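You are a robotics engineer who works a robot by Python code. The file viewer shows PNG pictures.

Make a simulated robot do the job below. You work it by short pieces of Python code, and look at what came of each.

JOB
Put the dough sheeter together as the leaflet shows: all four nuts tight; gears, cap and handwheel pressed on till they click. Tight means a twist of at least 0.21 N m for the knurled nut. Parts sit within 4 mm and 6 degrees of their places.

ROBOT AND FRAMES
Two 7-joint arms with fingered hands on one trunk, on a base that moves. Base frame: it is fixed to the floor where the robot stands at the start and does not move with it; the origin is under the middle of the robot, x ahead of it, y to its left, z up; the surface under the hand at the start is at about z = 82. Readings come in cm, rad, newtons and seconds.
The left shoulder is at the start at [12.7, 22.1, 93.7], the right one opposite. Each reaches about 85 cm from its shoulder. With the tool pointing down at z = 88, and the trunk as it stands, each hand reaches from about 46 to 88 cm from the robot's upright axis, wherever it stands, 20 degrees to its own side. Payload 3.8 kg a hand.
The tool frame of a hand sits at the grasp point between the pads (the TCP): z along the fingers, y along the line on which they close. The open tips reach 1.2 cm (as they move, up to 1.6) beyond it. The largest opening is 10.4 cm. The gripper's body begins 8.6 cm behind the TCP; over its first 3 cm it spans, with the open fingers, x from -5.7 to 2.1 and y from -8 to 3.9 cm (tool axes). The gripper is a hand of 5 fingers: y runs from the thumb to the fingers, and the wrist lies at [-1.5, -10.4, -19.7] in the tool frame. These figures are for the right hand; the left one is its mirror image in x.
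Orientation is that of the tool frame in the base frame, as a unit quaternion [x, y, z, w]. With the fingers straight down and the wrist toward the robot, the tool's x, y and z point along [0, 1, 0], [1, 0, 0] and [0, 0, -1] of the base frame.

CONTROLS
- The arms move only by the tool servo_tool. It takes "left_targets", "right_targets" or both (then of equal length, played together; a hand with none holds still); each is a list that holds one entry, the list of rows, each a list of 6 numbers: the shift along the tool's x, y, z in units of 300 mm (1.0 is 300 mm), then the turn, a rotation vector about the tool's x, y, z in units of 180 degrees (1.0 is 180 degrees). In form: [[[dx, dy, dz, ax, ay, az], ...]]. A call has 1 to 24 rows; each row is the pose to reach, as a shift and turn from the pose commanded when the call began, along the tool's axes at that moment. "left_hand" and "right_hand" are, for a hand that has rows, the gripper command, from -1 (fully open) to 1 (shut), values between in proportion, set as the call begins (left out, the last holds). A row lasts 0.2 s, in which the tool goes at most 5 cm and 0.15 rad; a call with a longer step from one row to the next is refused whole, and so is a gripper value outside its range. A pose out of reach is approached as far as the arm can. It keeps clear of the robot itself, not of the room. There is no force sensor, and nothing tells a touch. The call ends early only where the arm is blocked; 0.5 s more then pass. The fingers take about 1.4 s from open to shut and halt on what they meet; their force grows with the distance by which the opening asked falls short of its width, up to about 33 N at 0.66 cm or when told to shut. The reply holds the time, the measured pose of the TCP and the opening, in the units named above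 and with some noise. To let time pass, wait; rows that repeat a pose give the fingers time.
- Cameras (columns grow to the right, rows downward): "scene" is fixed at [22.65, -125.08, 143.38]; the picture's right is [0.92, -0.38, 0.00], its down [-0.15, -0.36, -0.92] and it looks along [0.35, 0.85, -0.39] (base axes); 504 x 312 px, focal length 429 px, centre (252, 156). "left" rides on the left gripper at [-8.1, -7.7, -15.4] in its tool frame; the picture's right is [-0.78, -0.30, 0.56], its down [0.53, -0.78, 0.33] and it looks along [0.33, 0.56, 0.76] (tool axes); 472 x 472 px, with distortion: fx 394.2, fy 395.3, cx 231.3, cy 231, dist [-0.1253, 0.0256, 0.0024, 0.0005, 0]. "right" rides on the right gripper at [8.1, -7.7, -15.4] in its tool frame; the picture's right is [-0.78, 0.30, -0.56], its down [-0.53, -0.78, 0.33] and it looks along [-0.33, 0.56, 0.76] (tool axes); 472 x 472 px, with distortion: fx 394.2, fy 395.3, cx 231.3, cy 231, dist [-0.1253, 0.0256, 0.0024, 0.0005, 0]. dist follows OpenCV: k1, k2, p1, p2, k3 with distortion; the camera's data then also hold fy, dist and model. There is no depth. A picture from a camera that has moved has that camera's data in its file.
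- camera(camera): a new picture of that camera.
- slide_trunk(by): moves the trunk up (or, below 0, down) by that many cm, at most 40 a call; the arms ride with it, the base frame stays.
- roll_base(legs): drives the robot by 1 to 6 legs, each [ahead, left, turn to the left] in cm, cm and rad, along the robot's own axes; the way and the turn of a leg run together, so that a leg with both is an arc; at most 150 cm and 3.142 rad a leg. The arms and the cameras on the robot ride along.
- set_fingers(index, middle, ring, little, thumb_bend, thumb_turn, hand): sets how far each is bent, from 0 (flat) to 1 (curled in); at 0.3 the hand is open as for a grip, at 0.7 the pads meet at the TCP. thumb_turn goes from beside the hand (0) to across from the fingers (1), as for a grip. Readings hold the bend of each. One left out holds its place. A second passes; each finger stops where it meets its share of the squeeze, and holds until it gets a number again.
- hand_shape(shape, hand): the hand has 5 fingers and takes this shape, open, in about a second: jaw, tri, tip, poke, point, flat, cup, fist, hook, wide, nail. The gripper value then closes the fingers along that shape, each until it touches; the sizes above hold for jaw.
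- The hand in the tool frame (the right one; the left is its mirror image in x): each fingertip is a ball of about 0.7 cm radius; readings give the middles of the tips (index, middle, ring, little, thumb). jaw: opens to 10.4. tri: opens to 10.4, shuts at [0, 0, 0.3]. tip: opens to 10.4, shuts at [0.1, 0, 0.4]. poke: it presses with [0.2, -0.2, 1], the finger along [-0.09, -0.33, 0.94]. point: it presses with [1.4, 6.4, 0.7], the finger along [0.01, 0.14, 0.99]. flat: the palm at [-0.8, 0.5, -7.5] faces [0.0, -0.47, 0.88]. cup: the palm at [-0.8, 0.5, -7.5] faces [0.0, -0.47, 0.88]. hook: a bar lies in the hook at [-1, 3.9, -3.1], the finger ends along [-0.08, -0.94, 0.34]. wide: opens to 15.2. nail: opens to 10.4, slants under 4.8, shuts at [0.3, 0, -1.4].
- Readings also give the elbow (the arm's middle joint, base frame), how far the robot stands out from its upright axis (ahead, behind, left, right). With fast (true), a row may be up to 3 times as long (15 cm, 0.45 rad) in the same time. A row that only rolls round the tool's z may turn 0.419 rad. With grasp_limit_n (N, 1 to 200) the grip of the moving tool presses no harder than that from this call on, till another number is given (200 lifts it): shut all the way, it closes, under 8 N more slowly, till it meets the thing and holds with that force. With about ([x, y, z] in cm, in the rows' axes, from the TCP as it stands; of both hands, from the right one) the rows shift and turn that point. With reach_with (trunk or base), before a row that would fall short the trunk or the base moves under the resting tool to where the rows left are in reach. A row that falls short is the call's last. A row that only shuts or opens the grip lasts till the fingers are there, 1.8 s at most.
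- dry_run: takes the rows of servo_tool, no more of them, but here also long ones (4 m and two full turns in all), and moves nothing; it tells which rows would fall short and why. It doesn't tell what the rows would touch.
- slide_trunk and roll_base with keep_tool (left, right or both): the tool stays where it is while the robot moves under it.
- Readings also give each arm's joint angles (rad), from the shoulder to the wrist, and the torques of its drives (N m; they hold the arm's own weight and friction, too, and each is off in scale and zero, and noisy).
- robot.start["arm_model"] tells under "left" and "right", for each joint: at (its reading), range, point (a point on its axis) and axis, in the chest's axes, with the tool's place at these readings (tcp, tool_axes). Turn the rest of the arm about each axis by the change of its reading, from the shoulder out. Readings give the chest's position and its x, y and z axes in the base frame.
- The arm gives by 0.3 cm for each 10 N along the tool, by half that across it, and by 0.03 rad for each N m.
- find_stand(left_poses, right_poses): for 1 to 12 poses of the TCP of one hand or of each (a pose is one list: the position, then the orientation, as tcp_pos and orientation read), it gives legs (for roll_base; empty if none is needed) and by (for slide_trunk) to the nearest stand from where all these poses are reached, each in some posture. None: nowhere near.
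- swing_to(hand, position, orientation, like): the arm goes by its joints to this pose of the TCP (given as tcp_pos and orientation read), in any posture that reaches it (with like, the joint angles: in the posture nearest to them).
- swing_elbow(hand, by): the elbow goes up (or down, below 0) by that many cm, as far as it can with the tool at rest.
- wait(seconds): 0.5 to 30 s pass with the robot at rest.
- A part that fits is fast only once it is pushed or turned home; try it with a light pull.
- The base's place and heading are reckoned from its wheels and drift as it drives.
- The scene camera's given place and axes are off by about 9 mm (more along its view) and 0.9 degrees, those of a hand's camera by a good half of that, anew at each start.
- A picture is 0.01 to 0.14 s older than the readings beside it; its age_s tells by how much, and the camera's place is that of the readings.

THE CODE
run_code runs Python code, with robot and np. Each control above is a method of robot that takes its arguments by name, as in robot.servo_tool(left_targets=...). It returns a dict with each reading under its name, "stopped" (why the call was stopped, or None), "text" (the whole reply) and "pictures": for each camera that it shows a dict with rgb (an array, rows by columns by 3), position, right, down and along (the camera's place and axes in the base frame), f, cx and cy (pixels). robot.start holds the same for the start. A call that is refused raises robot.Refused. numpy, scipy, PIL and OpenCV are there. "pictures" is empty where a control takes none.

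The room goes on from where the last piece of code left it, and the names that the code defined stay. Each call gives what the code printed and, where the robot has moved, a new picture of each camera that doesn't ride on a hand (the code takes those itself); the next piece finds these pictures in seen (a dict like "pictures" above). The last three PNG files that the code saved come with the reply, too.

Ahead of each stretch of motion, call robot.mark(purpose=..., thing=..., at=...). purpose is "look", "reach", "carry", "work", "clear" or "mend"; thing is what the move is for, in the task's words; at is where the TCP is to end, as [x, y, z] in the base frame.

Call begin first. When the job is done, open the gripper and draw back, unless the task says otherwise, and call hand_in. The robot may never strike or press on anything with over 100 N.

Request:
begin()

```text
The code runs in /workdir/runs/start0.
t: 0.0
left_tcp_pos: [44.34, 11.98, 114.92]
left_orientation: [0.707, 0.707, 0.0, 0.001]
left_gripper_width: 10.39
left_shape: jaw
left_bend: [0.3, 0.3, 0.3, 0.3, 0.3, 0.97]
left_fingertips: [[-0.61, 5.84, 0.32], [1.17, 5.87, 0.39], [2.77, 5.99, 0.01], [4.38, 5.71, -1.92], [0.02, -5.87, 0.25]]
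left_joint angles: [2.824, 0.649, -1.225, 1.634, 1.759, -2.011, 1.051]
left_joint torques: [8.26, -1.56, 3.86, -3.87, -0.68, 0.36, 0.02]
left_elbow: [28.95, 37.46, 112.69]
right_tcp_pos: [53.07, -26.02, 106.22]
right_orientation: [0.707, 0.707, 0.0, 0.0]
right_gripper_width: 10.35
right_shape: jaw
right_bend: [0.3, 0.3, 0.3, 0.3, 0.3, 0.97]
right_fingertips: [[0.65, 5.8, 0.27], [-1.12, 5.86, 0.39], [-2.76, 5.86, 0.01], [-4.36, 5.73, -1.89], [0.01, -5.92, 0.25]]
right_joint angles: [2.238, 0.934, -0.826, 1.754, -1.749, 2.011, -2.45]
right_joint torques: [12.36, -2.97, 4.44, -1.14, -0.49, -0.49, -0.02]
right_elbow: [31.07, -44.28, 100.17]
trunk travel left (down, up): [-5.0, 40.6]
robot x, y, heading: [0.28, 0.15, -0.003]
stands out: [60.6, 31.6, 45.1, 52.2]
chest position: [9.13, 0.1, 95.35]
chest axes: [[0.9097, 0.0, -0.4153], [0.0, 1.0, 0.0], [0.4153, 0.0, 0.9097]]
at 0 s; pictures: scene
```

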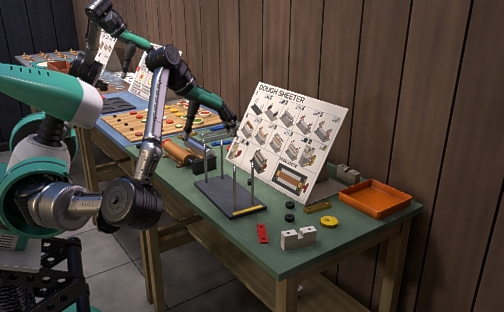

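```python
from PIL import Image
import cv2, json
print(robot.start.keys())
print(robot.start['arm_model'])
def save(p,name,s=2):
    im=Image.fromarray(np.asarray(p['rgb']).astype(np.uint8))
    im=im.resize((im.width*s,im.height*s),Image.LANCZOS); im.save(name)
P={}
for c in ['scene','left','right']:
    r=robot.camera(camera=c)
    p=r['pictures'][c]; P[c]=p
    print(c,{k:v for k,v in p.items() if k!='rgb'})
    save(p,c+'0.png',3 if c=='scene' else 2)
```

```text
dict_keys(['stopped', 'text', 't', 'left_tcp_pos', 'left_orientation', 'left_gripper_width', 'left_shape', 'left_bend', 'left_fingertips', 'left_joint angles', 'left_joint torques', 'left_elbow', 'right_tcp_pos', 'right_orientation', 'right_gripper_width', 'right_shape', 'right_bend', 'right_fingertips', 'right_joint angles', 'right_joint torques', 'right_elbow', 'trunk travel left (down, up)', 'robot x, y, heading', 'stands out', 'chest position', 'chest axes', 'pictures', 'arm_model'])
{'left': {'at': [2.82447, 0.64926, -1.2254, 1.6331, 1.75894, -2.0101, 1.05121], 'range': [[-1.15192, 2.96706], [-0.40143, 2.56563], [-2.56563, 2.56563], [0.03491, 2.51327], [-2.86234, 2.86234], [-2.00713, 2.00713], [-3.00197, 3.00197]], 'point': [[3.96, 15.21, 0.01], [3.96, 22.11, 0.01], [6.13, 27.41, 6.64], [10.77, 37.55, 24.03], [9.8, 30.96, 32.65], [6.24, 13.43, 45.99], [11.08, 13.43, 43.36]], 'axis': [[0.0, -1.0, 0.0], [-0.9503, 0.0, 0.3115], [-0.2481, -0.6047, -0.7569], [0.9579, -0.2697, -0.0985], [0.1597, 0.7856, -0.5978], [-0.4136, -0.4966, -0.7631], [-0.8792, 0.0, 0.4765]], 'slides': [False, False, False, False, False, False, False], 'tcp': [23.93, 11.93, 32.38], 'tool_axes': [[0.0, 1.0, 0.0], [0.9097, 0.0, 0.4154], [0.4154, 0.0, -0.9097]]}, 'right': {'at': [2.23751, 0.93375, -0.82589, 1.75458, -1.74882, 2.00992, -2.45062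], 'range': [[-1.15192, 2.96706], [-0.40143, 2.56563], [-2.56563, 2.56563], [0.03491, 2.51327], [-2.86234, 2.86234], [-2.00713, 2.00713], [-3.00197, 3.00197]], 'point': [[3.96, -15.21, 0.01], [3.96, -22.11, 0.01], [8.05, -29.15, 3.24], [17.74, -44.29, 13.42], [18.69, -40.33, 23.54], [17.76, -27.46, 41.73], [22.6, -27.46, 39.11]], 'axis': [[0.0, -1.0, 0.0], [0.6187, 0.0, -0.7856], [0.4673, -0.8038, 0.3681], [-0.8829, -0.4032, 0.2405], [-0.0413, 0.577, 0.8157], [-0.3039, 0.7705, -0.5604], [0.8791, 0.0, -0.4767]], 'slides': [False, False, False, False, False, False, False], 'tcp': [35.45, -25.96, 28.12], 'tool_axes': [[-0.0001, 1.0, -0.0001], [0.9097, 0.0001, 0.4152], [0.4152, -0.0001, -0.9097]]}}
scene {'position': array([  22.65, -125.08,  143.38]), 'right': array([ 0.9236, -0.3834,  0.    ]), 'down': array([-0.1478, -0.3561, -0.9227]), 'along': array([ 0.3537,  0.8522, -0.3856]), 'f': 428.6, 'cx': 252.0, 'cy': 156.0, 'age_s': 0.043}
left {'position': array([ 36.69,   3.89, 130.26]), 'right': array([-0.2952, -0.7762, -0.5571]), 'down': array([-0.7778,  0.5339, -0.3316]), 'along': array([ 0.5548,  0.3354, -0.7614]), 'f': 394.2, 'cx': 231.3, 'cy': 231.0, 'fy': 395.3, 'dist': array([-0.1253,  0.0256,  0.0024,  0.0005,  0.    ]), 'model': 'radial', 'age_s': 0.035}
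right {'position': array([ 45.41, -17.83, 121.43]), 'right': array([ 0.2966, -0.7769,  0.5554]), 'down': array([-0.777 , -0.5345, -0.3325]), 'along': array([ 0.5552, -0.3329, -0.7622]), 'f': 394.2, 'cx': 231.3, 'cy': 231.0, 'fy': 395.3, 'dist': array([-0.1253,  0.0256,  0.0024,  0.0005,  0.    ]), 'model': 'radial', 'age_s': 0.041}
at 0 s; pictures: scene0.png, left0.png, right0.png
```

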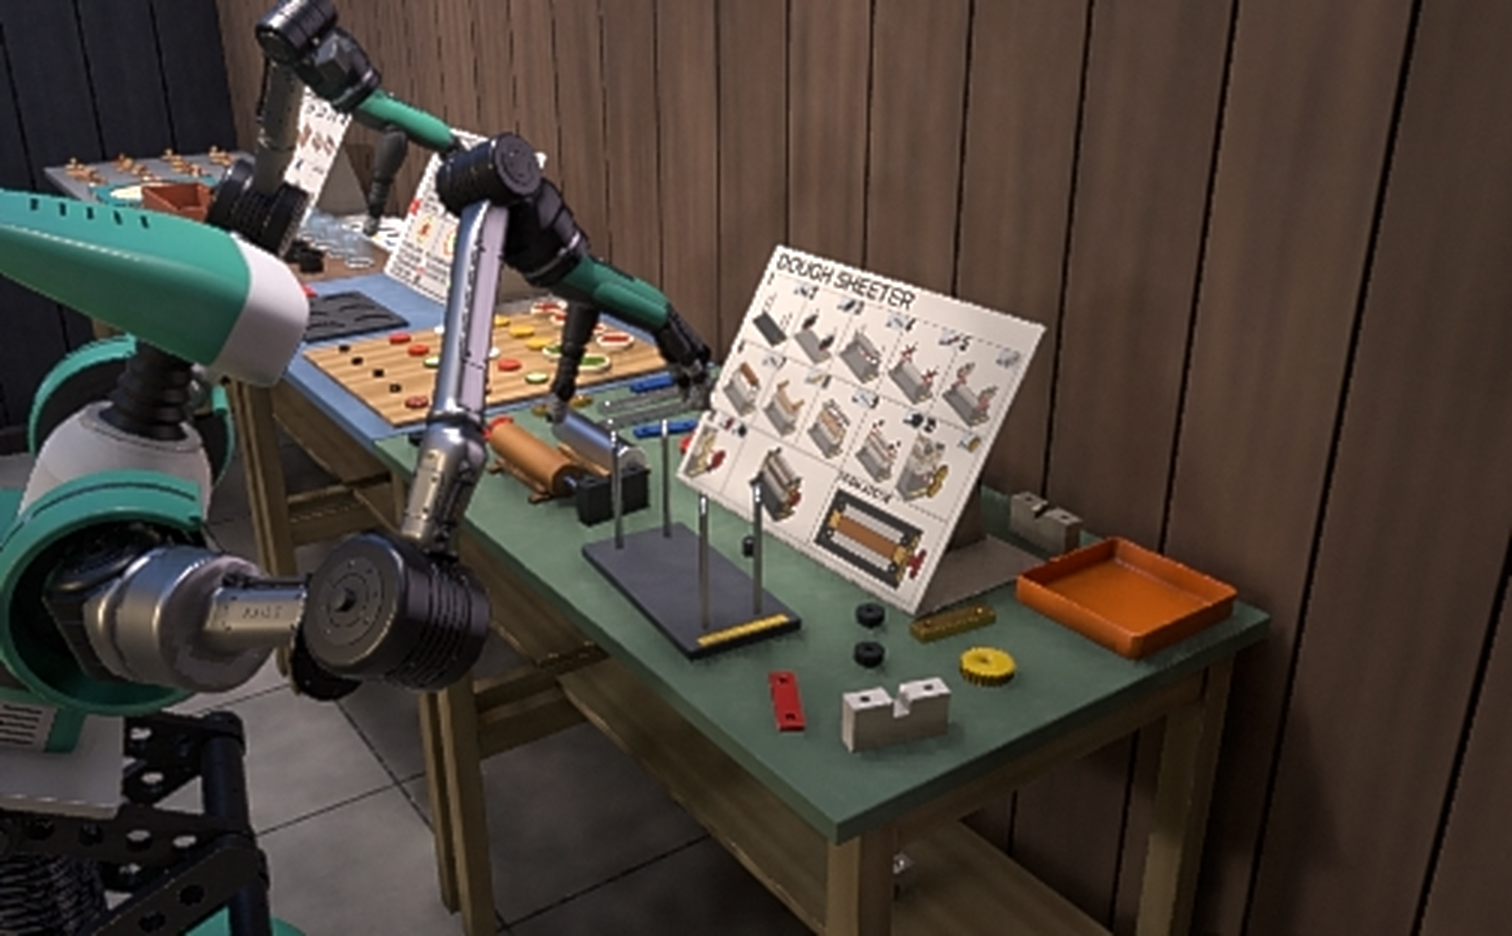

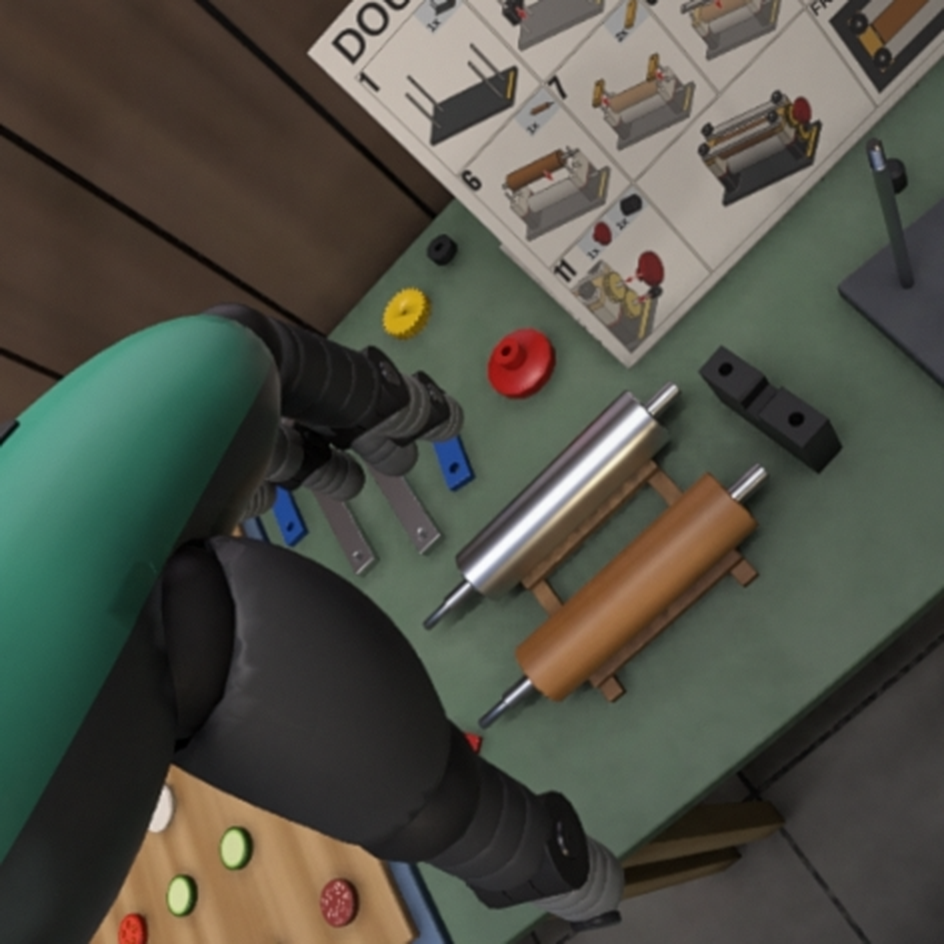

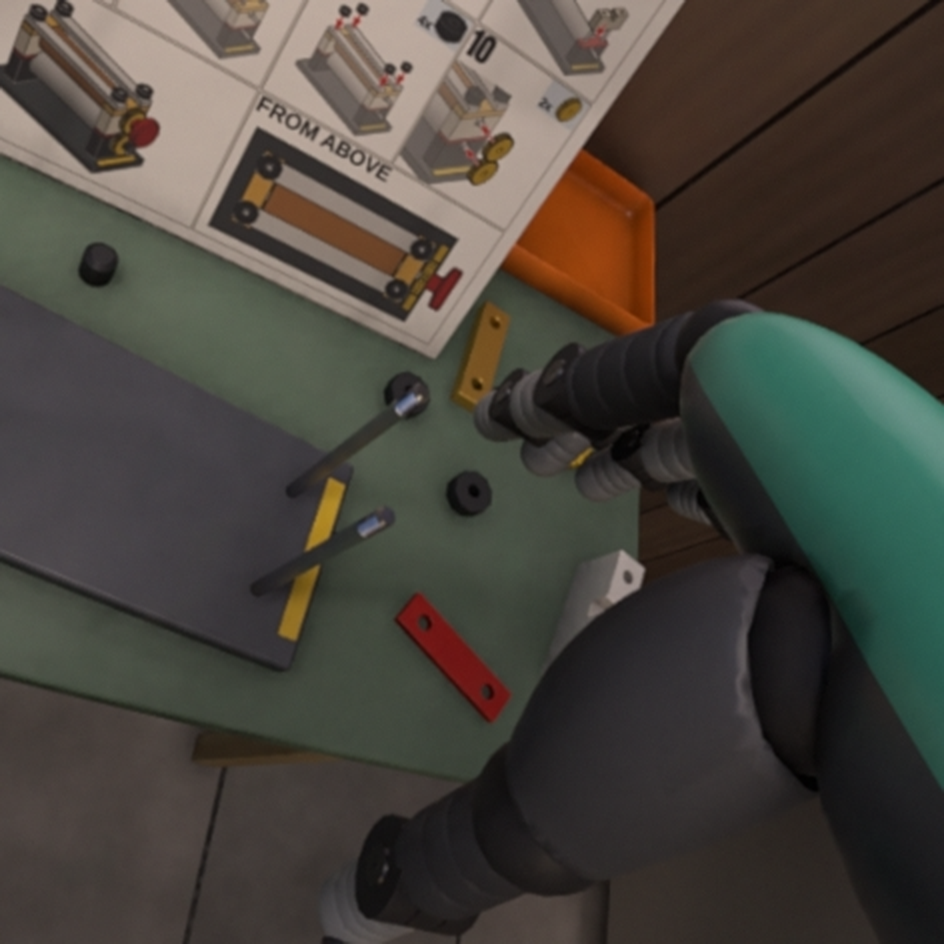

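```python
from scipy.spatial.transform import Rotation as Rot
def grab(c,n=1):
    acc=None
    for i in range(n):
        p=robot.camera(camera=c)['pictures'][c]
        a=np.asarray(p['rgb']).astype(np.float32)
        acc=a if acc is None else acc+a
    p=dict(p); p['rgb']=acc/n
    return p
def crop(p,box,name,s=6,gain=1.0,grid=0):
    a=np.clip(np.asarray(p['rgb'],dtype=np.float32)*gain,0,255).astype(np.uint8)
    x0,y0,x1,y1=box
    a=a[y0:y1,x0:x1]
    a=cv2.resize(a,None,fx=s,fy=s,interpolation=cv2.INTER_CUBIC)
    if grid:
        for x in range((x0//grid+1)*grid,x1,grid):
            X=int((x-x0+0.5)*s); cv2.line(a,(X,0),(X,8),(255,255,0),1); cv2.putText(a,str(x),(X-10,20),0,0.4,(255,255,0),1)
        for y in range((y0//grid+1)*grid,y1,grid):
            Y=int((y-y0+0.5)*s); cv2.line(a,(0,Y),(8,Y),(255,255,0),1); cv2.putText(a,str(y),(10,Y+4),0,0.4,(255,255,0),1)
    Image.fromarray(a).save(name)
S0=grab('scene',8); L0=grab('left',6); R0=grab('right',6)
crop(S0,(215,70,365,215),'a.png',7)
crop(L0,(140,0,472,200),'b.png',4,1.2)
crop(R0,(0,0,350,200),'c.png',4,1.3)
```

```text
at 0 s; pictures: a.png, b.png, c.png
```

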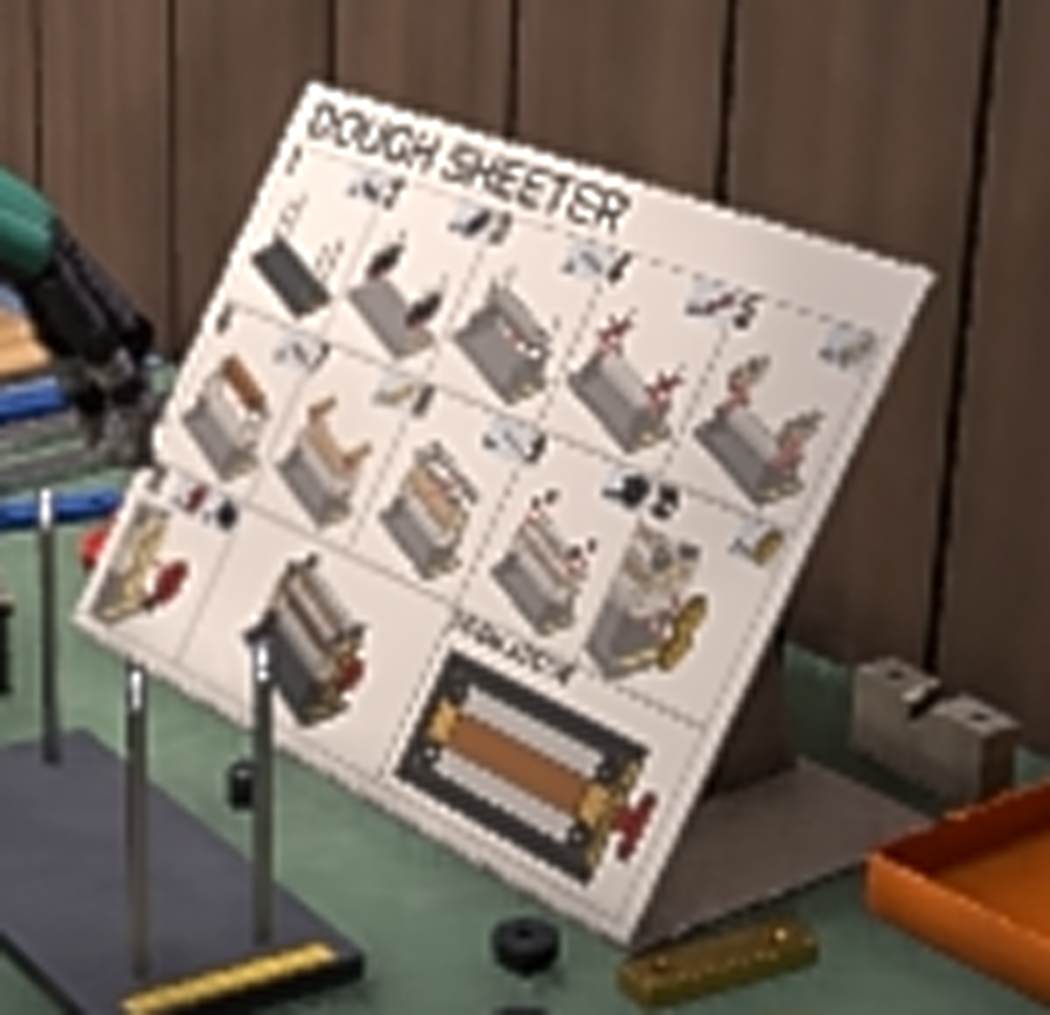

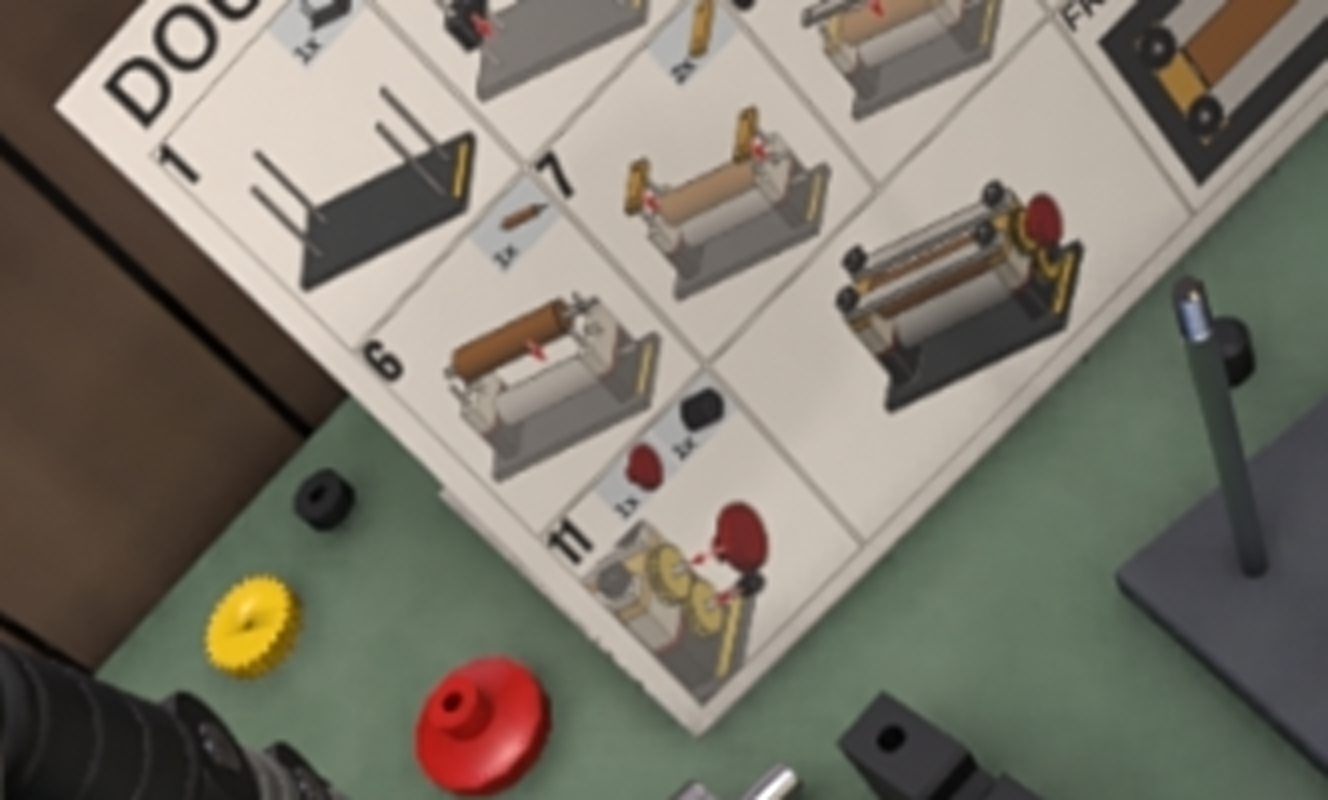

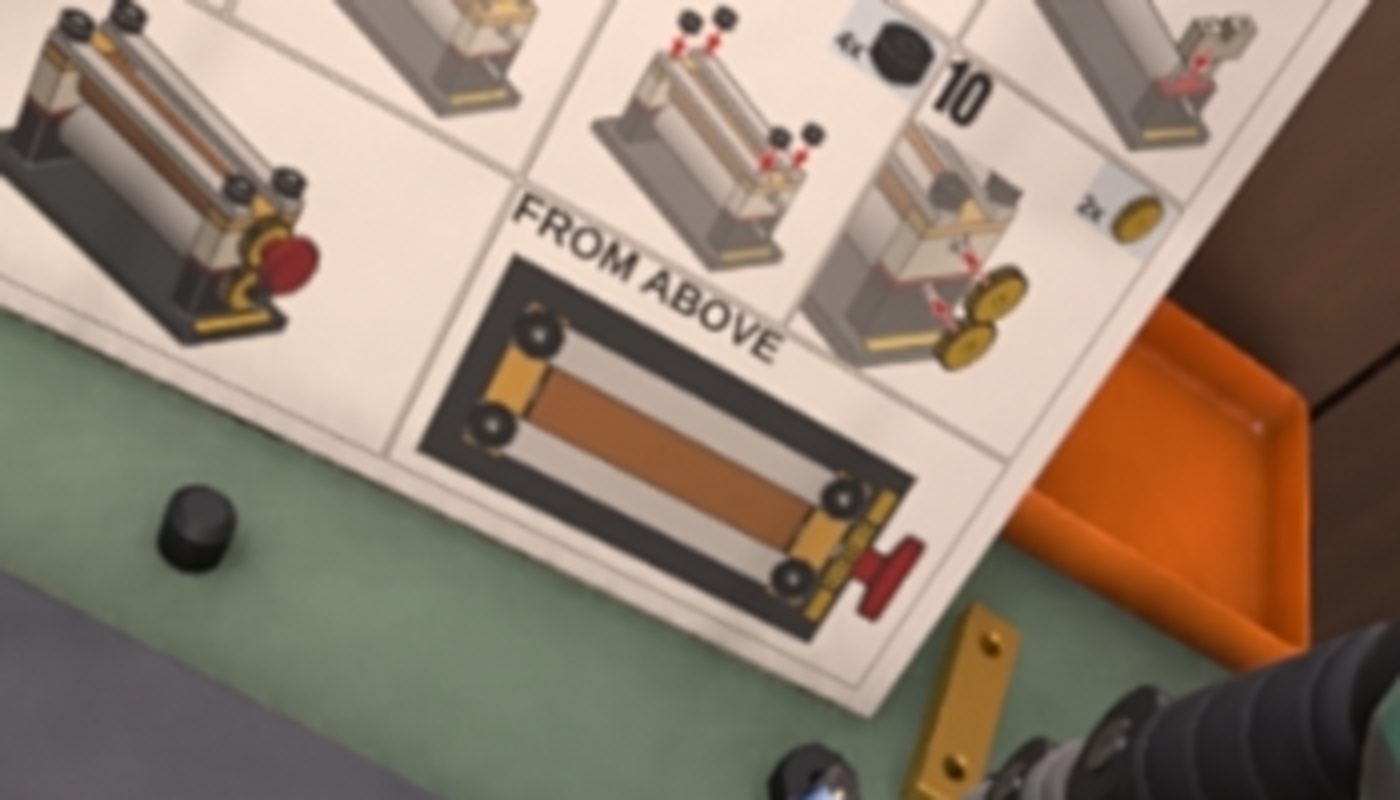

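```python
def Kd(p):
    K=np.array([[p['f'],0,p['cx']],[0,p.get('fy',p['f']),p['cy']],[0,0,1.]])
    d=np.array(p.get('dist',np.zeros(5)),float)
    return K,d
def camR(p):
    M=np.array([p['right'],p['down'],p['along']],float).T
    u,s,vt=np.linalg.svd(M); return u@vt
def ray(p,uv):
    K,d=Kd(p)
    n=cv2.undistortPointsIter(np.array(uv,float).reshape(-1,1,2),K,d,None,None,(3,50,1e-9)).reshape(-1,2)
    v=np.c_[n,np.ones(len(n))]@camR(p).T
    return v/np.linalg.norm(v,axis=1,keepdims=True)
def onz(p,uv,z):
    v=ray(p,uv); o=np.array(p['position'],float)
    t=(z-o[2])/v[:,2]
    return np.squeeze(o+v*t[:,None])
def proj(p,X):
    X=np.array(X,float).reshape(-1,3)
    c=(X-np.array(p['position']))@camR(p)
    K,d=Kd(p)
    x=c[:,0]/c[:,2]; y=c[:,1]/c[:,2]; r2=x*x+y*y
    f=1+d[0]*r2+d[1]*r2*r2+d[4]*r2**3
    xd=x*f+2*d[2]*x*y+d[3]*(r2+2*x*x); yd=y*f+d[2]*(r2+2*y*y)+2*d[3]*x*y
    uv=np.c_[K[0,0]*xd+K[0,2],K[1,1]*yd+K[1,2]]
    uv[(c[:,2]<=0)|(r2>2.0)]=-1e4
    return np.squeeze(uv)
def tri(obs):
    A=np.zeros((3,3)); b=np.zeros(3)
    for p,uv in obs:
        v=ray(p,uv)[0]; M=np.eye(3)-np.outer(v,v); A+=M; b+=M@np.array(p['position'])
    X=np.linalg.solve(A,b)
    res=[float(np.linalg.norm(np.cross(ray(p,uv)[0],X-np.array(p['position'])))) for p,uv in obs]
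    return X,np.round(res,2)
def topview(p,xr,yr,z,name=None,ppc=12,gain=1.0,grid=5):
    # x up in picture, y to left
    xs=np.arange(xr[1],xr[0],-1/ppc); ys=np.arange(yr[1],yr[0],-1/ppc)
    Y,X=np.meshgrid(ys,xs)
    uv=proj(p,np.c_[X.ravel(),Y.ravel(),np.full(X.size,z)]).astype(np.float32)
    a=cv2.remap(np.asarray(p['rgb'],np.float32),uv[:,0].reshape(X.shape),uv[:,1].reshape(X.shape),cv2.INTER_CUBIC)
    a=np.ascontiguousarray(np.clip(a*gain,0,255).astype(np.uint8))
    if grid:
        for x in np.arange(np.ceil(xr[0]/grid)*grid,xr[1],grid):
            r=int(round((xr[1]-x)*ppc)); cv2.line(a,(0,r),(10,r),(255,255,0),1); cv2.putText(a,'%g'%x,(12,r+4),0,0.4,(255,255,0),1)
            for y in np.arange(np.ceil(yr[0]/grid)*grid,yr[1],grid):
                c=int(round((yr[1]-y)*ppc)); cv2.circle(a,(c,r),1,(0,255,255),-1)
        for y in np.arange(np.ceil(yr[0]/grid)*grid,yr[1],grid):
            c=int(round((yr[1]-y)*ppc)); cv2.line(a,(c,0),(c,10),(255,255,0),1); cv2.putText(a,'%g'%y,(c-10,22),0,0.4,(255,255,0),1)
    if name: Image.fromarray(a).save(name)
    return a
topview(S0,(35,105),(-65,60),82,'a.png',11)
topview(L0,(35,105),(-20,70),82,'b.png',13,1.2)
topview(R0,(35,105),(-65,10),82,'c.png',13,1.3)
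```

```text
at 0 s; pictures: a.png, b.png, c.png
```

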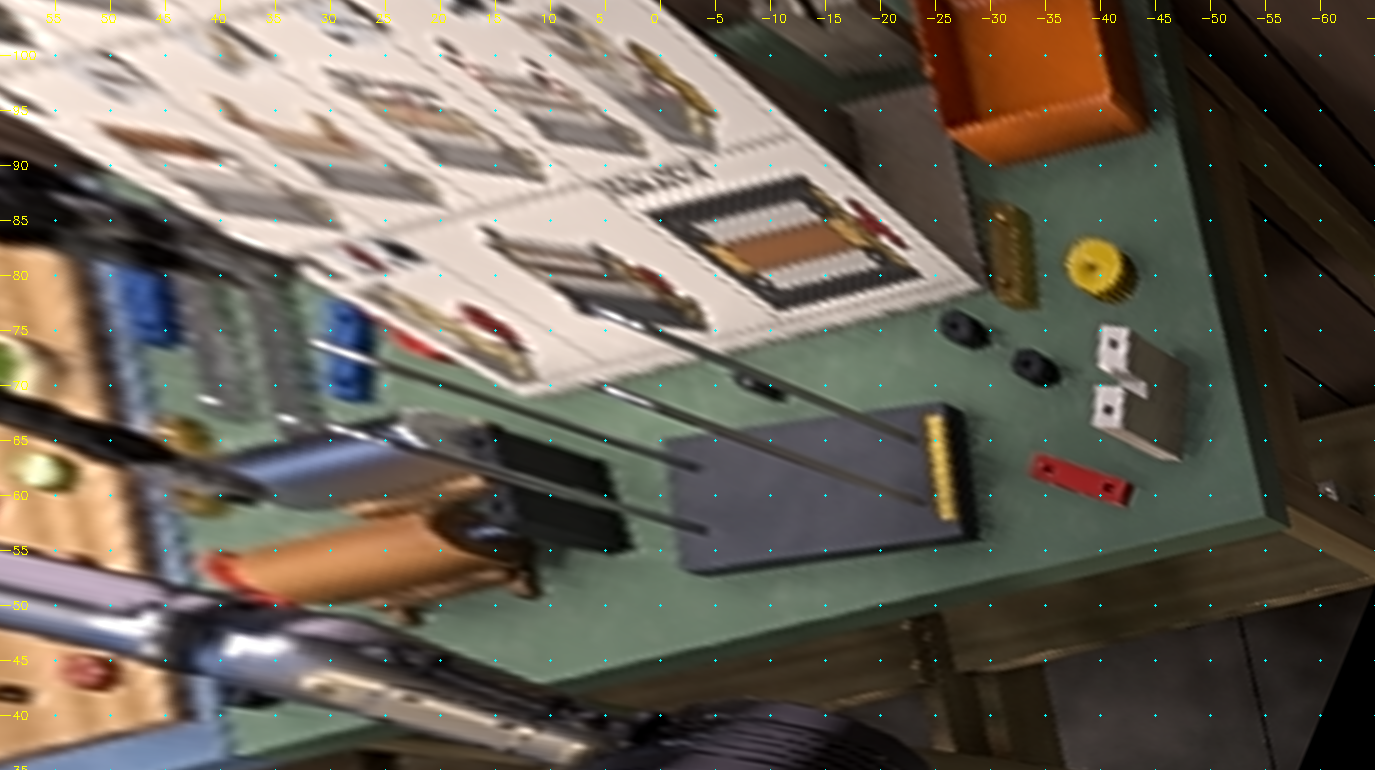

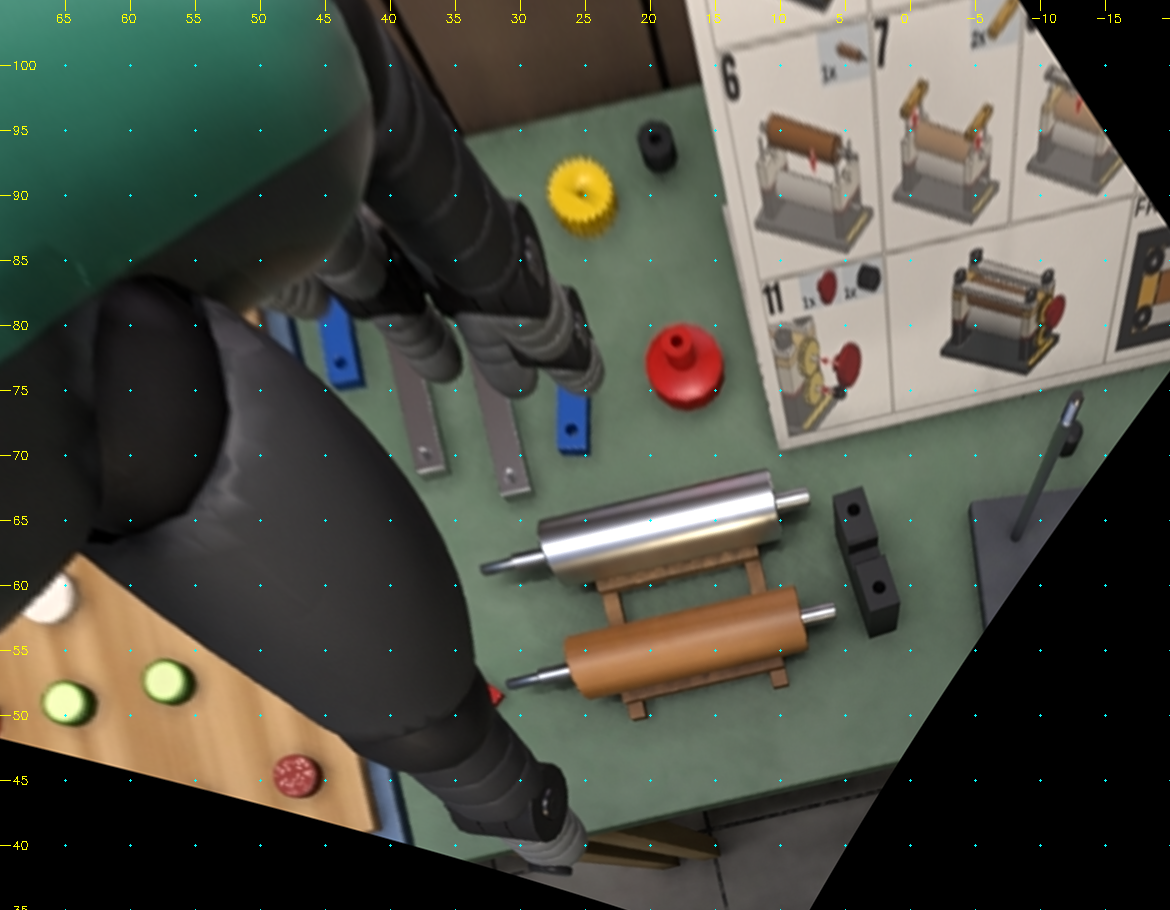

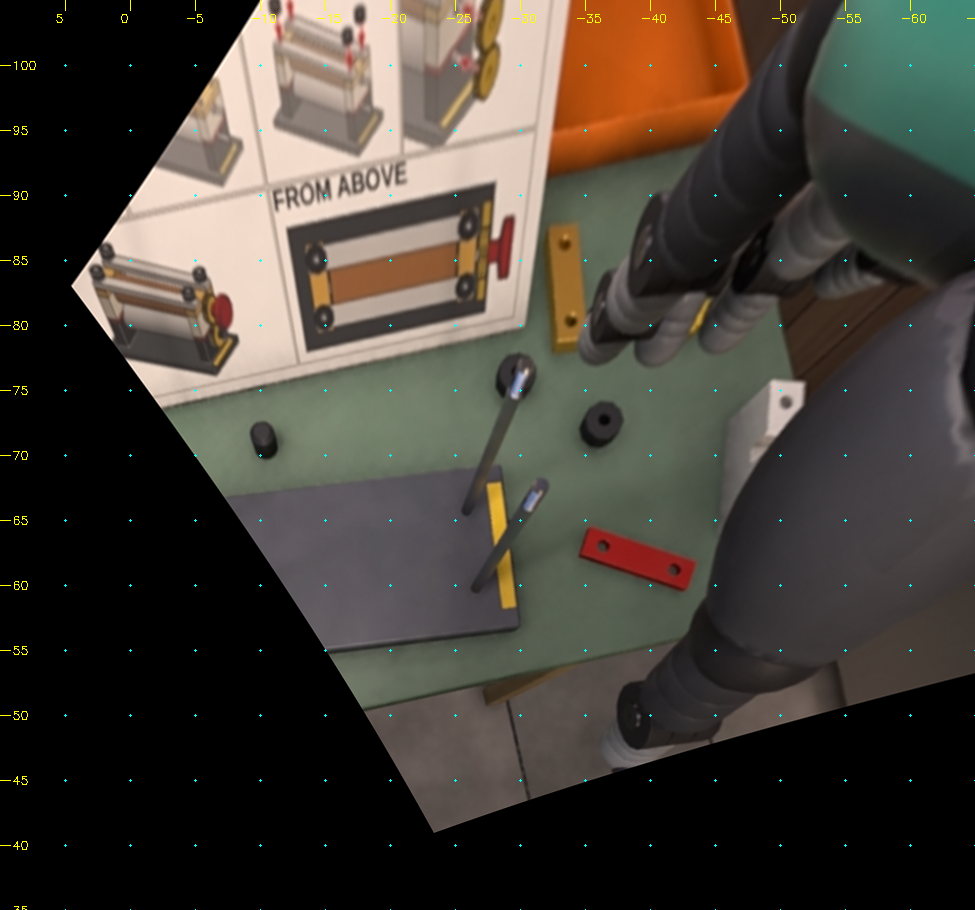

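```python
from scipy.optimize import least_squares
AM=robot.start['arm_model']
def rodr(a,t):
    a=np.asarray(a,float); a=a/np.linalg.norm(a)
    K=np.array([[0,-a[2],a[1]],[a[2],0,-a[0]],[-a[1],a[0],0]])
    return np.eye(3)+np.sin(t)*K+(1-np.cos(t))*K@K
def orth(M):
    u,s,vt=np.linalg.svd(np.array(M,float)); return u@vt
def fk_chest(h,q,full=False):
    m=AM[h]; R=np.eye(3); t=np.zeros(3); pts=[]; axs=[]
    for i in range(7):
        a=np.array(m['axis'][i]); pnt=np.array(m['point'][i])
        pts.append(R@pnt+t); axs.append(R@a)
        Ri=rodr(a,q[i]-m['at'][i]); ti=pnt-Ri@pnt
        t=R@ti+t; R=R@Ri
    p=R@np.array(m['tcp'])+t; Rt=R@orth(np.array(m['tool_axes']).T)
    return (p,Rt,np.array(pts),np.array(axs)) if full else (p,Rt)
def chest_of(r): return np.array(r['chest position'],float), orth(np.array(r['chest axes']).T)
def fk(h,q,ch):
    p,R=fk_chest(h,q); return ch[0]+ch[1]@p, ch[1]@R
st=robot.start; CH0=chest_of(st)
for h in ['left','right']:
    print(fk(h,st[h+'_joint angles'],CH0), st[h+'_tcp_pos'])
def ik(h,p,R,ch,q0,it=100,margin=0.03):
    lo=np.array(AM[h]['range'])[:,0]+margin; hi=np.array(AM[h]['range'])[:,1]-margin
    pc=ch[1].T@(np.array(p,float)-ch[0]); Rc=ch[1].T@R
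    q=np.clip(np.array(q0,float),lo,hi)
    for k in range(it):
        pp,RR,pts,axs=fk_chest(h,q,True)
        e=np.r_[(pc-pp)/20,Rot.from_matrix(Rc@RR.T).as_rotvec()]
        if np.linalg.norm(e)<5e-4: break
        J=np.vstack([np.cross(axs,pp-pts).T/20,axs.T])
        act=np.ones(7,bool)
        for _ in range(3):
            Ja=J*act
            dq=Ja.T@np.linalg.solve(Ja@Ja.T+2e-3*np.eye(6),e)
            bad=((q<=lo+1e-9)&(dq<0))|((q>=hi-1e-9)&(dq>0))
            if not bad.any(): break
            act&=~bad
        n=np.abs(dq).max()
        if n>0.3: dq*=0.3/n
        q=np.clip(q+dq,lo,hi)
    return q,np.linalg.norm(e)
def Rdown(yaw_deg):
    # tool z down; tool y (thumb->fingers) points at yaw from base +x (ccw from above)
    a=np.radians(yaw_deg); y=np.array([np.cos(a),np.sin(a),0]); z=np.array([0,0,-1.]); x=np.cross(y,z)
    return np.c_[x,y,z]
def quat(R): return Rot.from_matrix(R).as_quat().tolist()
print(Rdown(0),quat(Rdown(0)))
for pos in [(60,-17,88),(60,-17,100),(98,-22,88),(93,19,83),(42,35,86)]:
    for h in ['left','right']:
        try:
            r=robot.find_stand(**{h+'_poses':[list(pos)+quat(Rdown(0))]})
            print(pos,h,r['text'])
        except Exception as e: print(e)
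```

```text
(array([ 44.32558168,  12.02666531, 114.83906824]), array([[ 5.83583034e-04,  9.99999755e-01, -3.87629043e-04],
       [ 9.99998754e-01, -5.83013929e-04,  1.46666492e-03],
       [ 1.46643857e-03, -3.88484481e-04, -9.99998849e-01]])) [44.34, 11.98, 114.92]
(array([ 53.04528021, -25.8958285 , 106.21876454]), array([[ 1.52779211e-03,  9.99998621e-01, -6.51492508e-04],
       [ 9.99998828e-01, -1.52772813e-03,  9.86981403e-05],
       [ 9.77027008e-05, -6.51642535e-04, -9.99999783e-01]])) [53.07, -26.02, 106.22]
[[-0.  1.  0.]
 [ 1.  0.  0.]
 [ 0.  0. -1.]] [0.7071067811865475, 0.7071067811865475, 0.0, 0.0]
(60, -17, 88) left legs: [[0.0, -7.5, 0.0]]
by: 0.0
(60, -17, 88) right legs: []
by: 0.0
(60, -17, 100) left legs: [[7.5, -7.5, 0.0]]
by: 0.0
(60, -17, 100) right legs: []
by: 0.0
(98, -22, 88) left legs: [[30.0, -30.0, 0.0]]
by: 0.0
(98, -22, 88) right legs: [[22.5, 0.0, 0.0], [0.0, 0.0, 0.262]]
by: 0.0
(93, 19, 83) left legs: [[22.5, 0.0, 0.0]]
by: 0.0
(93, 19, 83) right legs: [[15.0, 15.0, 0.0], [0.0, 0.0, 0.524]]
by: 0.0
(42, 35, 86) left legs: []
by: 0.0
(42, 35, 86) right legs: [[0.0, 15.0, 0.0]]
by: 0.0
at 0 s; pictures: scene
```

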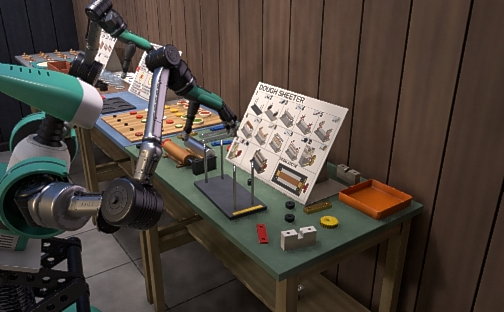

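```python
import time
rng=np.random.default_rng(0)
def ik_any(h,p,R,ch,n=6,q0=None):
    best=None
    lo=np.array(AM[h]['range'])[:,0]; hi=np.array(AM[h]['range'])[:,1]
    for i in range(n):
        s=(q0 if q0 is not None else AM[h]['at']) if i==0 else lo+(hi-lo)*rng.random(7)
        q,e=ik(h,p,R,ch,s,it=50)
        if best is None or e<best[1]: best=(q,e)
        if e<2e-3: break
    return best
def yawrange(h,p,ch):
    # continuous from yaw 0
    q,e=ik(h,p,Rdown(0),ch,AM[h]['at'],it=200)
    if e>3e-3: return None
    out=[]
    for sgn in (-1,1):
        qq=q; a=0
        while abs(a)<270:
            q2,e=ik(h,p,Rdown(a+sgn*10),ch,qq,it=60)
            if e>3e-3: break
            a+=sgn*10; qq=q2
        out.append(a)
    return out
t0=time.time()
for dz in [0,10,20,30,40]:
    ch=(CH0[0]+[0,0,dz],CH0[1])
    print(dz,[(p,yawrange('right',p,ch)) for p in [(45,-17,86),(45,-17,100),(55,-17,86),(55,-17,100),(55,10,86),(55,10,100),(70,-20,86)]])
print(time.time()-t0)
```

```text
0 [((45, -17, 86), None), ((45, -17, 100), [-30, 50]), ((55, -17, 86), [-270, 40]), ((55, -17, 100), [-60, 40]), ((55, 10, 86), [-70, 60]), ((55, 10, 100), [-50, 60]), ((70, -20, 86), [-110, 20])]
10 [((45, -17, 86), None), ((45, -17, 100), [-80, 50]), ((55, -17, 86), [-270, 40]), ((55, -17, 100), [-130, 40]), ((55, 10, 86), [-80, 60]), ((55, 10, 100), [-70, 60]), ((70, -20, 86), [-120, 20])]
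20 [((45, -17, 86), None), ((45, -17, 100), None), ((55, -17, 86), [-270, 40]), ((55, -17, 100), [-270, 40]), ((55, 10, 86), [-80, 60]), ((55, 10, 100), [-80, 60]), ((70, -20, 86), [-110, 20])]
30 [((45, -17, 86), None), ((45, -17, 100), None), ((55, -17, 86), [-270, 50]), ((55, -17, 100), [-270, 40]), ((55, 10, 86), [-70, 60]), ((55, 10, 100), [-80, 60]), ((70, -20, 86), [-100, 20])]
40 [((45, -17, 86), None), ((45, -17, 100), [-270, 50]), ((55, -17, 86), None), ((55, -17, 100), [-270, 40]), ((55, 10, 86), [-50, 60]), ((55, 10, 100), [-80, 60]), ((70, -20, 86), [-80, 20])]
6.698808193206787
at 0 s; pictures: none, as the robot has not moved
```

```python
r=robot.camera(camera='right'); print(r.keys()); print(r['text'])
A=[]
for i in range(10):
    r=robot.camera(camera='right')
    A.append(np.r_[r['pictures']['right']['position'],r['pictures']['right']['along']])
print(np.std(A,axis=0))
print([m for m in dir(robot) if not m.startswith('_')])
r=robot.dry_run(right_targets=[[[0,0,0.1,0,0,0]]]); print(r.keys()); print(r['text'])
```

```text
dict_keys(['stopped', 'text', 'taken', 'pictures'])
taken
[7.10542736e-15 3.55271368e-15 2.84217094e-14 0.00000000e+00
 0.00000000e+00 0.00000000e+00]
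['Refused', 'start']
dict_keys(['stopped', 'text', 'every row is in reach', 'right fingertips at the last pose, as now bent (base frame)', 'pictures'])
every row is in reach
right fingertips at the last pose, as now bent (base frame): [[58.8, -25.4, 102.8], [58.9, -27.1, 102.7], [58.9, -28.8, 103.1], [58.7, -30.3, 105.0], [47.1, -26.0, 102.9]]
at 0 s; pictures: scene
```

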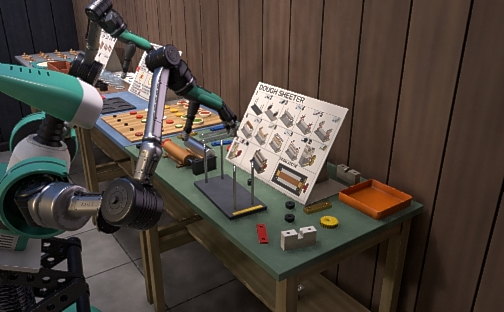

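```python
from scipy.spatial.transform import Slerp
import pickle
ST={'r':robot.start}
CMD={}
def meas(h):
    r=ST['r']; return np.array(r[h+'_tcp_pos'],float), Rot.from_quat(r[h+'_orientation']).as_matrix()
def sync(h=None):
    for k in (['left','right'] if h is None else [h]): CMD[k]=meas(k)
sync()
def yawof(R): return np.degrees(np.arctan2(R[1,1],R[0,1]))
def show(hs=('left','right')):
    r=ST['r']
    for h in hs:
        p,R=meas(h); pc,Rc=CMD[h]
        print(h,'p',p.round(2),'d',(p-pc).round(2),'drot',np.degrees(Rot.from_matrix(R@Rc.T).as_rotvec()).round(1),'yaw %.1f'%yawof(R),'z',R[:,2].round(2),'w',r[h+'_gripper_width'],'q',np.round(r[h+'_joint angles'],2),'elb',r[h+'_elbow'])
    print('t',r['t'],'stopped',r['stopped'])
def upd(r):
    ST['r']=r; return r
def path_rows(start,wps,vs=4.0,ws=0.12,ease=True):
    # wps: list of (p,R) or (p,R,vs) ; returns list of poses
    out=[]; p0,R0=start
    for w in wps:
        p1,R1=np.array(w[0],float),w[1]; v=w[2] if len(w)>2 else vs
        rv=Rot.from_matrix(R0.T@R1).as_rotvec(); ang=np.linalg.norm(rv)
        wl=ws
        if ang>1e-6 and abs(rv[2])/ang>0.9999 and len(w)>3: wl=w[3]
        n=max(1,int(np.ceil(max(np.linalg.norm(p1-p0)/v,ang/wl)-1e-6)))
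        for i in range(1,n+1):
            s=i/n; out.append((p0+(p1-p0)*s,R0@Rot.from_rotvec(rv*s).as_matrix()))
        p0,R0=p1,R1
    return out
def torows(start,poses):
    p0,R0=start
    return [list(np.r_[R0.T@(p-p0)/30.0,Rot.from_matrix(R0.T@R).as_rotvec()/np.pi]) for p,R in poses]
def play(plan,grip=None,quiet=False,**kw):
    # plan: {hand: poses}
    n=max(len(v) for v in plan.values())
    plan={h:v+[v[-1]]*(n-len(v)) for h,v in plan.items()}
    k=int(np.ceil(n/24)); size=int(np.ceil(n/k)); i=0
    while i<n:
        args=dict(kw)
        for h,v in plan.items():
            args[h+'_targets']=[[[float(x) for x in row] for row in torows(CMD[h],v[i:i+size])]]
            if i==0 and grip and grip.get(h) is not None: args[h+'_hand']=float(grip[h])
        r=upd(robot.servo_tool(**args))
        for h,v in plan.items(): CMD[h]=v[i:i+size][-1]
        extra=[l for l in r['text'].split('\n') if not l.startswith(('t:','left_','right_','trunk travel','robot x','stands out','chest '))]
        if extra: print('NOTE',extra)
        if r['stopped']:
            print('STOPPED',r['stopped']); show(plan.keys())
            for h in plan: sync(h)
            return False
        i+=size
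    if not quiet: show(plan.keys())
    return True
def go(h,wps,grip=None,vs=4.0,ws=0.12,**kw):
    return play({h:path_rows(CMD[h],wps,vs,ws)},{h:grip},**kw)
def go2(wl,wr,gl=None,gr=None,vs=4.0,ws=0.12,**kw):
    return play({'left':path_rows(CMD['left'],wl,vs,ws),'right':path_rows(CMD['right'],wr,vs,ws)},{'left':gl,'right':gr},**kw)
def dry(h,wps):
    poses=[(np.array(w[0],float),w[1]) for w in wps]
    r=robot.dry_run(**{h+'_targets':[[[float(x) for x in row] for row in torows(CMD[h],poses)]]})
    print(r['text'].split('fingertips')[0]); return r
def mark(purpose,thing,at): robot.mark(purpose=purpose,thing=thing,at=[float(round(x,1)) for x in at])
PIC={}
def snap(c,name,n=4):
    p=grab(c,n); p['rd']={k:v for k,v in ST['r'].items() if k not in('pictures','arm_model','text')}; p['cam']=c
    PIC[name]=p; return p
for nm,p,c in [('S0',S0,'scene'),('L0',L0,'left'),('R0',R0,'right')]:
    p['rd']={k:v for k,v in ST['r'].items() if k not in('pictures','arm_model','text')}; p['cam']=c; PIC[nm]=p
def full(p,name,s=2,gain=1.15): crop(p,(0,0,p['rgb'].shape[1],p['rgb'].shape[0]),name,s,gain,grid=20)
mark('look','leaflet and parts',[53,-26,122])
r=upd(robot.slide_trunk(by=16)); print(r['text']); sync()
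full(snap('left','L1'),'a.png'); full(snap('right','R1'),'b.png')
```

```text
t: 2.5
left_tcp_pos: [44.41, 12.03, 130.46]
left_orientation: [0.707, 0.707, -0.001, 0.001]
left_gripper_width: 10.39
left_shape: jaw
left_bend: [0.3, 0.3, 0.3, 0.3, 0.3, 0.97]
left_fingertips: [[-0.61, 5.84, 0.32], [1.17, 5.87, 0.39], [2.77, 5.99, 0.01], [4.38, 5.71, -1.92], [0.02, -5.87, 0.25]]
left_joint angles: [2.29, 0.595, -1.086, 1.593, 1.501, -2.005, 0.965]
left_joint torques: [11.58, -0.58, 5.38, -2.65, -0.59, 0.33, 0.05]
left_elbow: [26.58, 36.14, 127.67]
right_tcp_pos: [53.08, -26.03, 121.95]
right_orientation: [0.707, 0.707, -0.001, 0.0]
right_gripper_width: 10.35
right_shape: jaw
right_bend: [0.3, 0.3, 0.3, 0.3, 0.3, 0.97]
right_fingertips: [[0.65, 5.8, 0.27], [-1.12, 5.86, 0.39], [-2.76, 5.86, 0.01], [-4.36, 5.73, -1.89], [0.01, -5.92, 0.25]]
right_joint angles: [1.93, 0.888, -0.951, 1.618, -1.845, 1.836, -2.538]
right_joint torques: [14.88, -3.15, 6.13, -0.68, -0.42, -0.43, -0.08]
right_elbow: [25.21, -43.5, 118.71]
trunk travel left (down, up): [-21.0, 24.6]
robot x, y, heading: [0.28, 0.15, -0.003]
stands out: [60.8, 31.6, 44.1, 51.1]
chest position: [1.84, -0.05, 113.57]
chest axes: [[0.987, 0.0, -0.1607], [0.0, 1.0, 0.0002], [0.1607, -0.0002, 0.987]]
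at 2 s; pictures: scene, a.png, b.png
```

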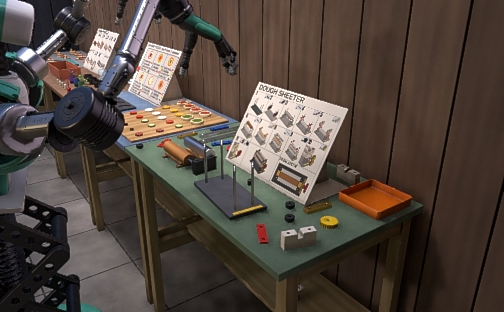

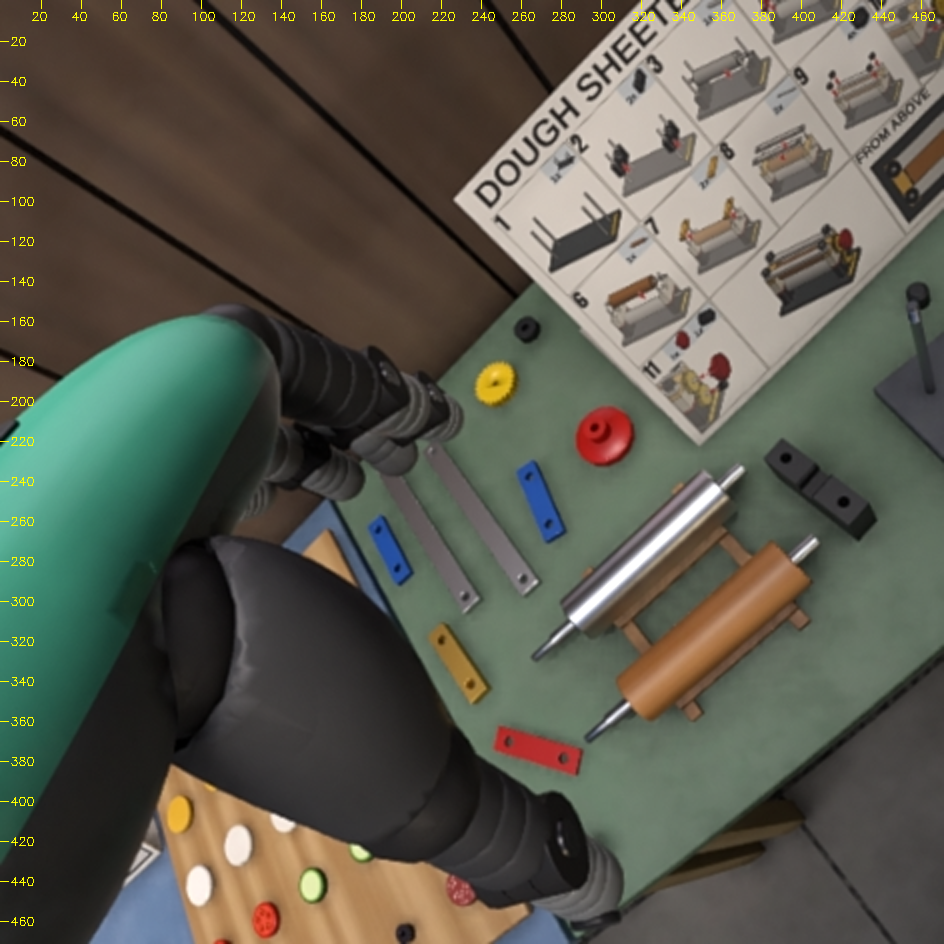

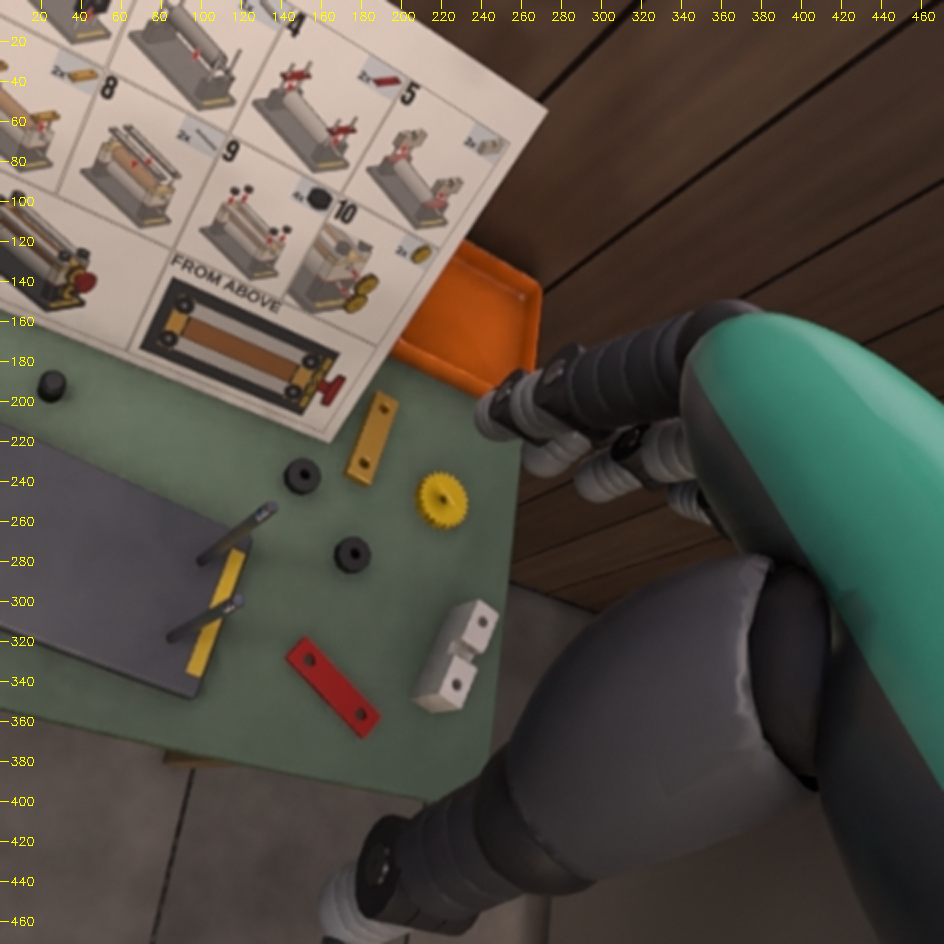

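```python
S1=snap('scene','S1',8)
crop(S1,(115,100,275,200),'a.png',8,1.2,grid=20)
crop(S1,(260,140,430,270),'b.png',7,1.3,grid=20)
L1=PIC['L1'];R1=PIC['R1']
# leaflet corners
bl,_=tri([(L0,(314.5,183.5)),(L1,(349,222)),(S1,(226,159))]); print(bl,_)
tl,_=tri([(L0,(153.5,26)),(L1,(226.5,99.5)),(S1,(259.3,81.5))]); print(tl,_)
br,_=tri([(R0,(217,179)),(R1,(164.5,221)),(S1,(305,204.5))]); print(br,_)
tr,_=tri([(R1,(273,55)),(S1,(348.5,108.5))]); print(tr,_)
def planeview(p,o,u,v,W,H,name=None,ppc=25,gain=1.2):
    a,b=np.meshgrid(np.arange(0,W,1/ppc),np.arange(0,H,1/ppc))
    X=o+a[...,None]*u+b[...,None]*v
    uv=proj(p,X.reshape(-1,3)).astype(np.float32)
    im=cv2.remap(np.asarray(p['rgb'],np.float32),uv[:,0].reshape(a.shape),uv[:,1].reshape(a.shape),cv2.INTER_CUBIC)
    im=np.clip(im*gain,0,255).astype(np.uint8)
    if name: Image.fromarray(im).save(name)
    return im
lu=(br-bl)/np.linalg.norm(br-bl); lv=(bl-tl)/np.linalg.norm(bl-tl)
print(lu,lv,np.linalg.norm(br-bl),np.linalg.norm(bl-tl))
planeview(L1,tl-lu-lv,lu,lv,44,33,'c.png',30);
```

```text
[69.22106381  9.80634974 83.18494381] [0.28 0.54 0.82]
[ 83.07574064  13.09916782 109.39559106] [0.  0.4 0.4]
[ 79.16869693 -29.9426243   82.64206019] [0.22 0.29 0.44]
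[ 93.60680373 -26.50251867 109.02052779] [0.38 0.38]
[ 0.24275296 -0.96999768 -0.01324804] [-0.4644639  -0.11038837 -0.87868521] 40.97842194252189 29.82939406688511
at 2 s; pictures: a.png, b.png, c.png
```

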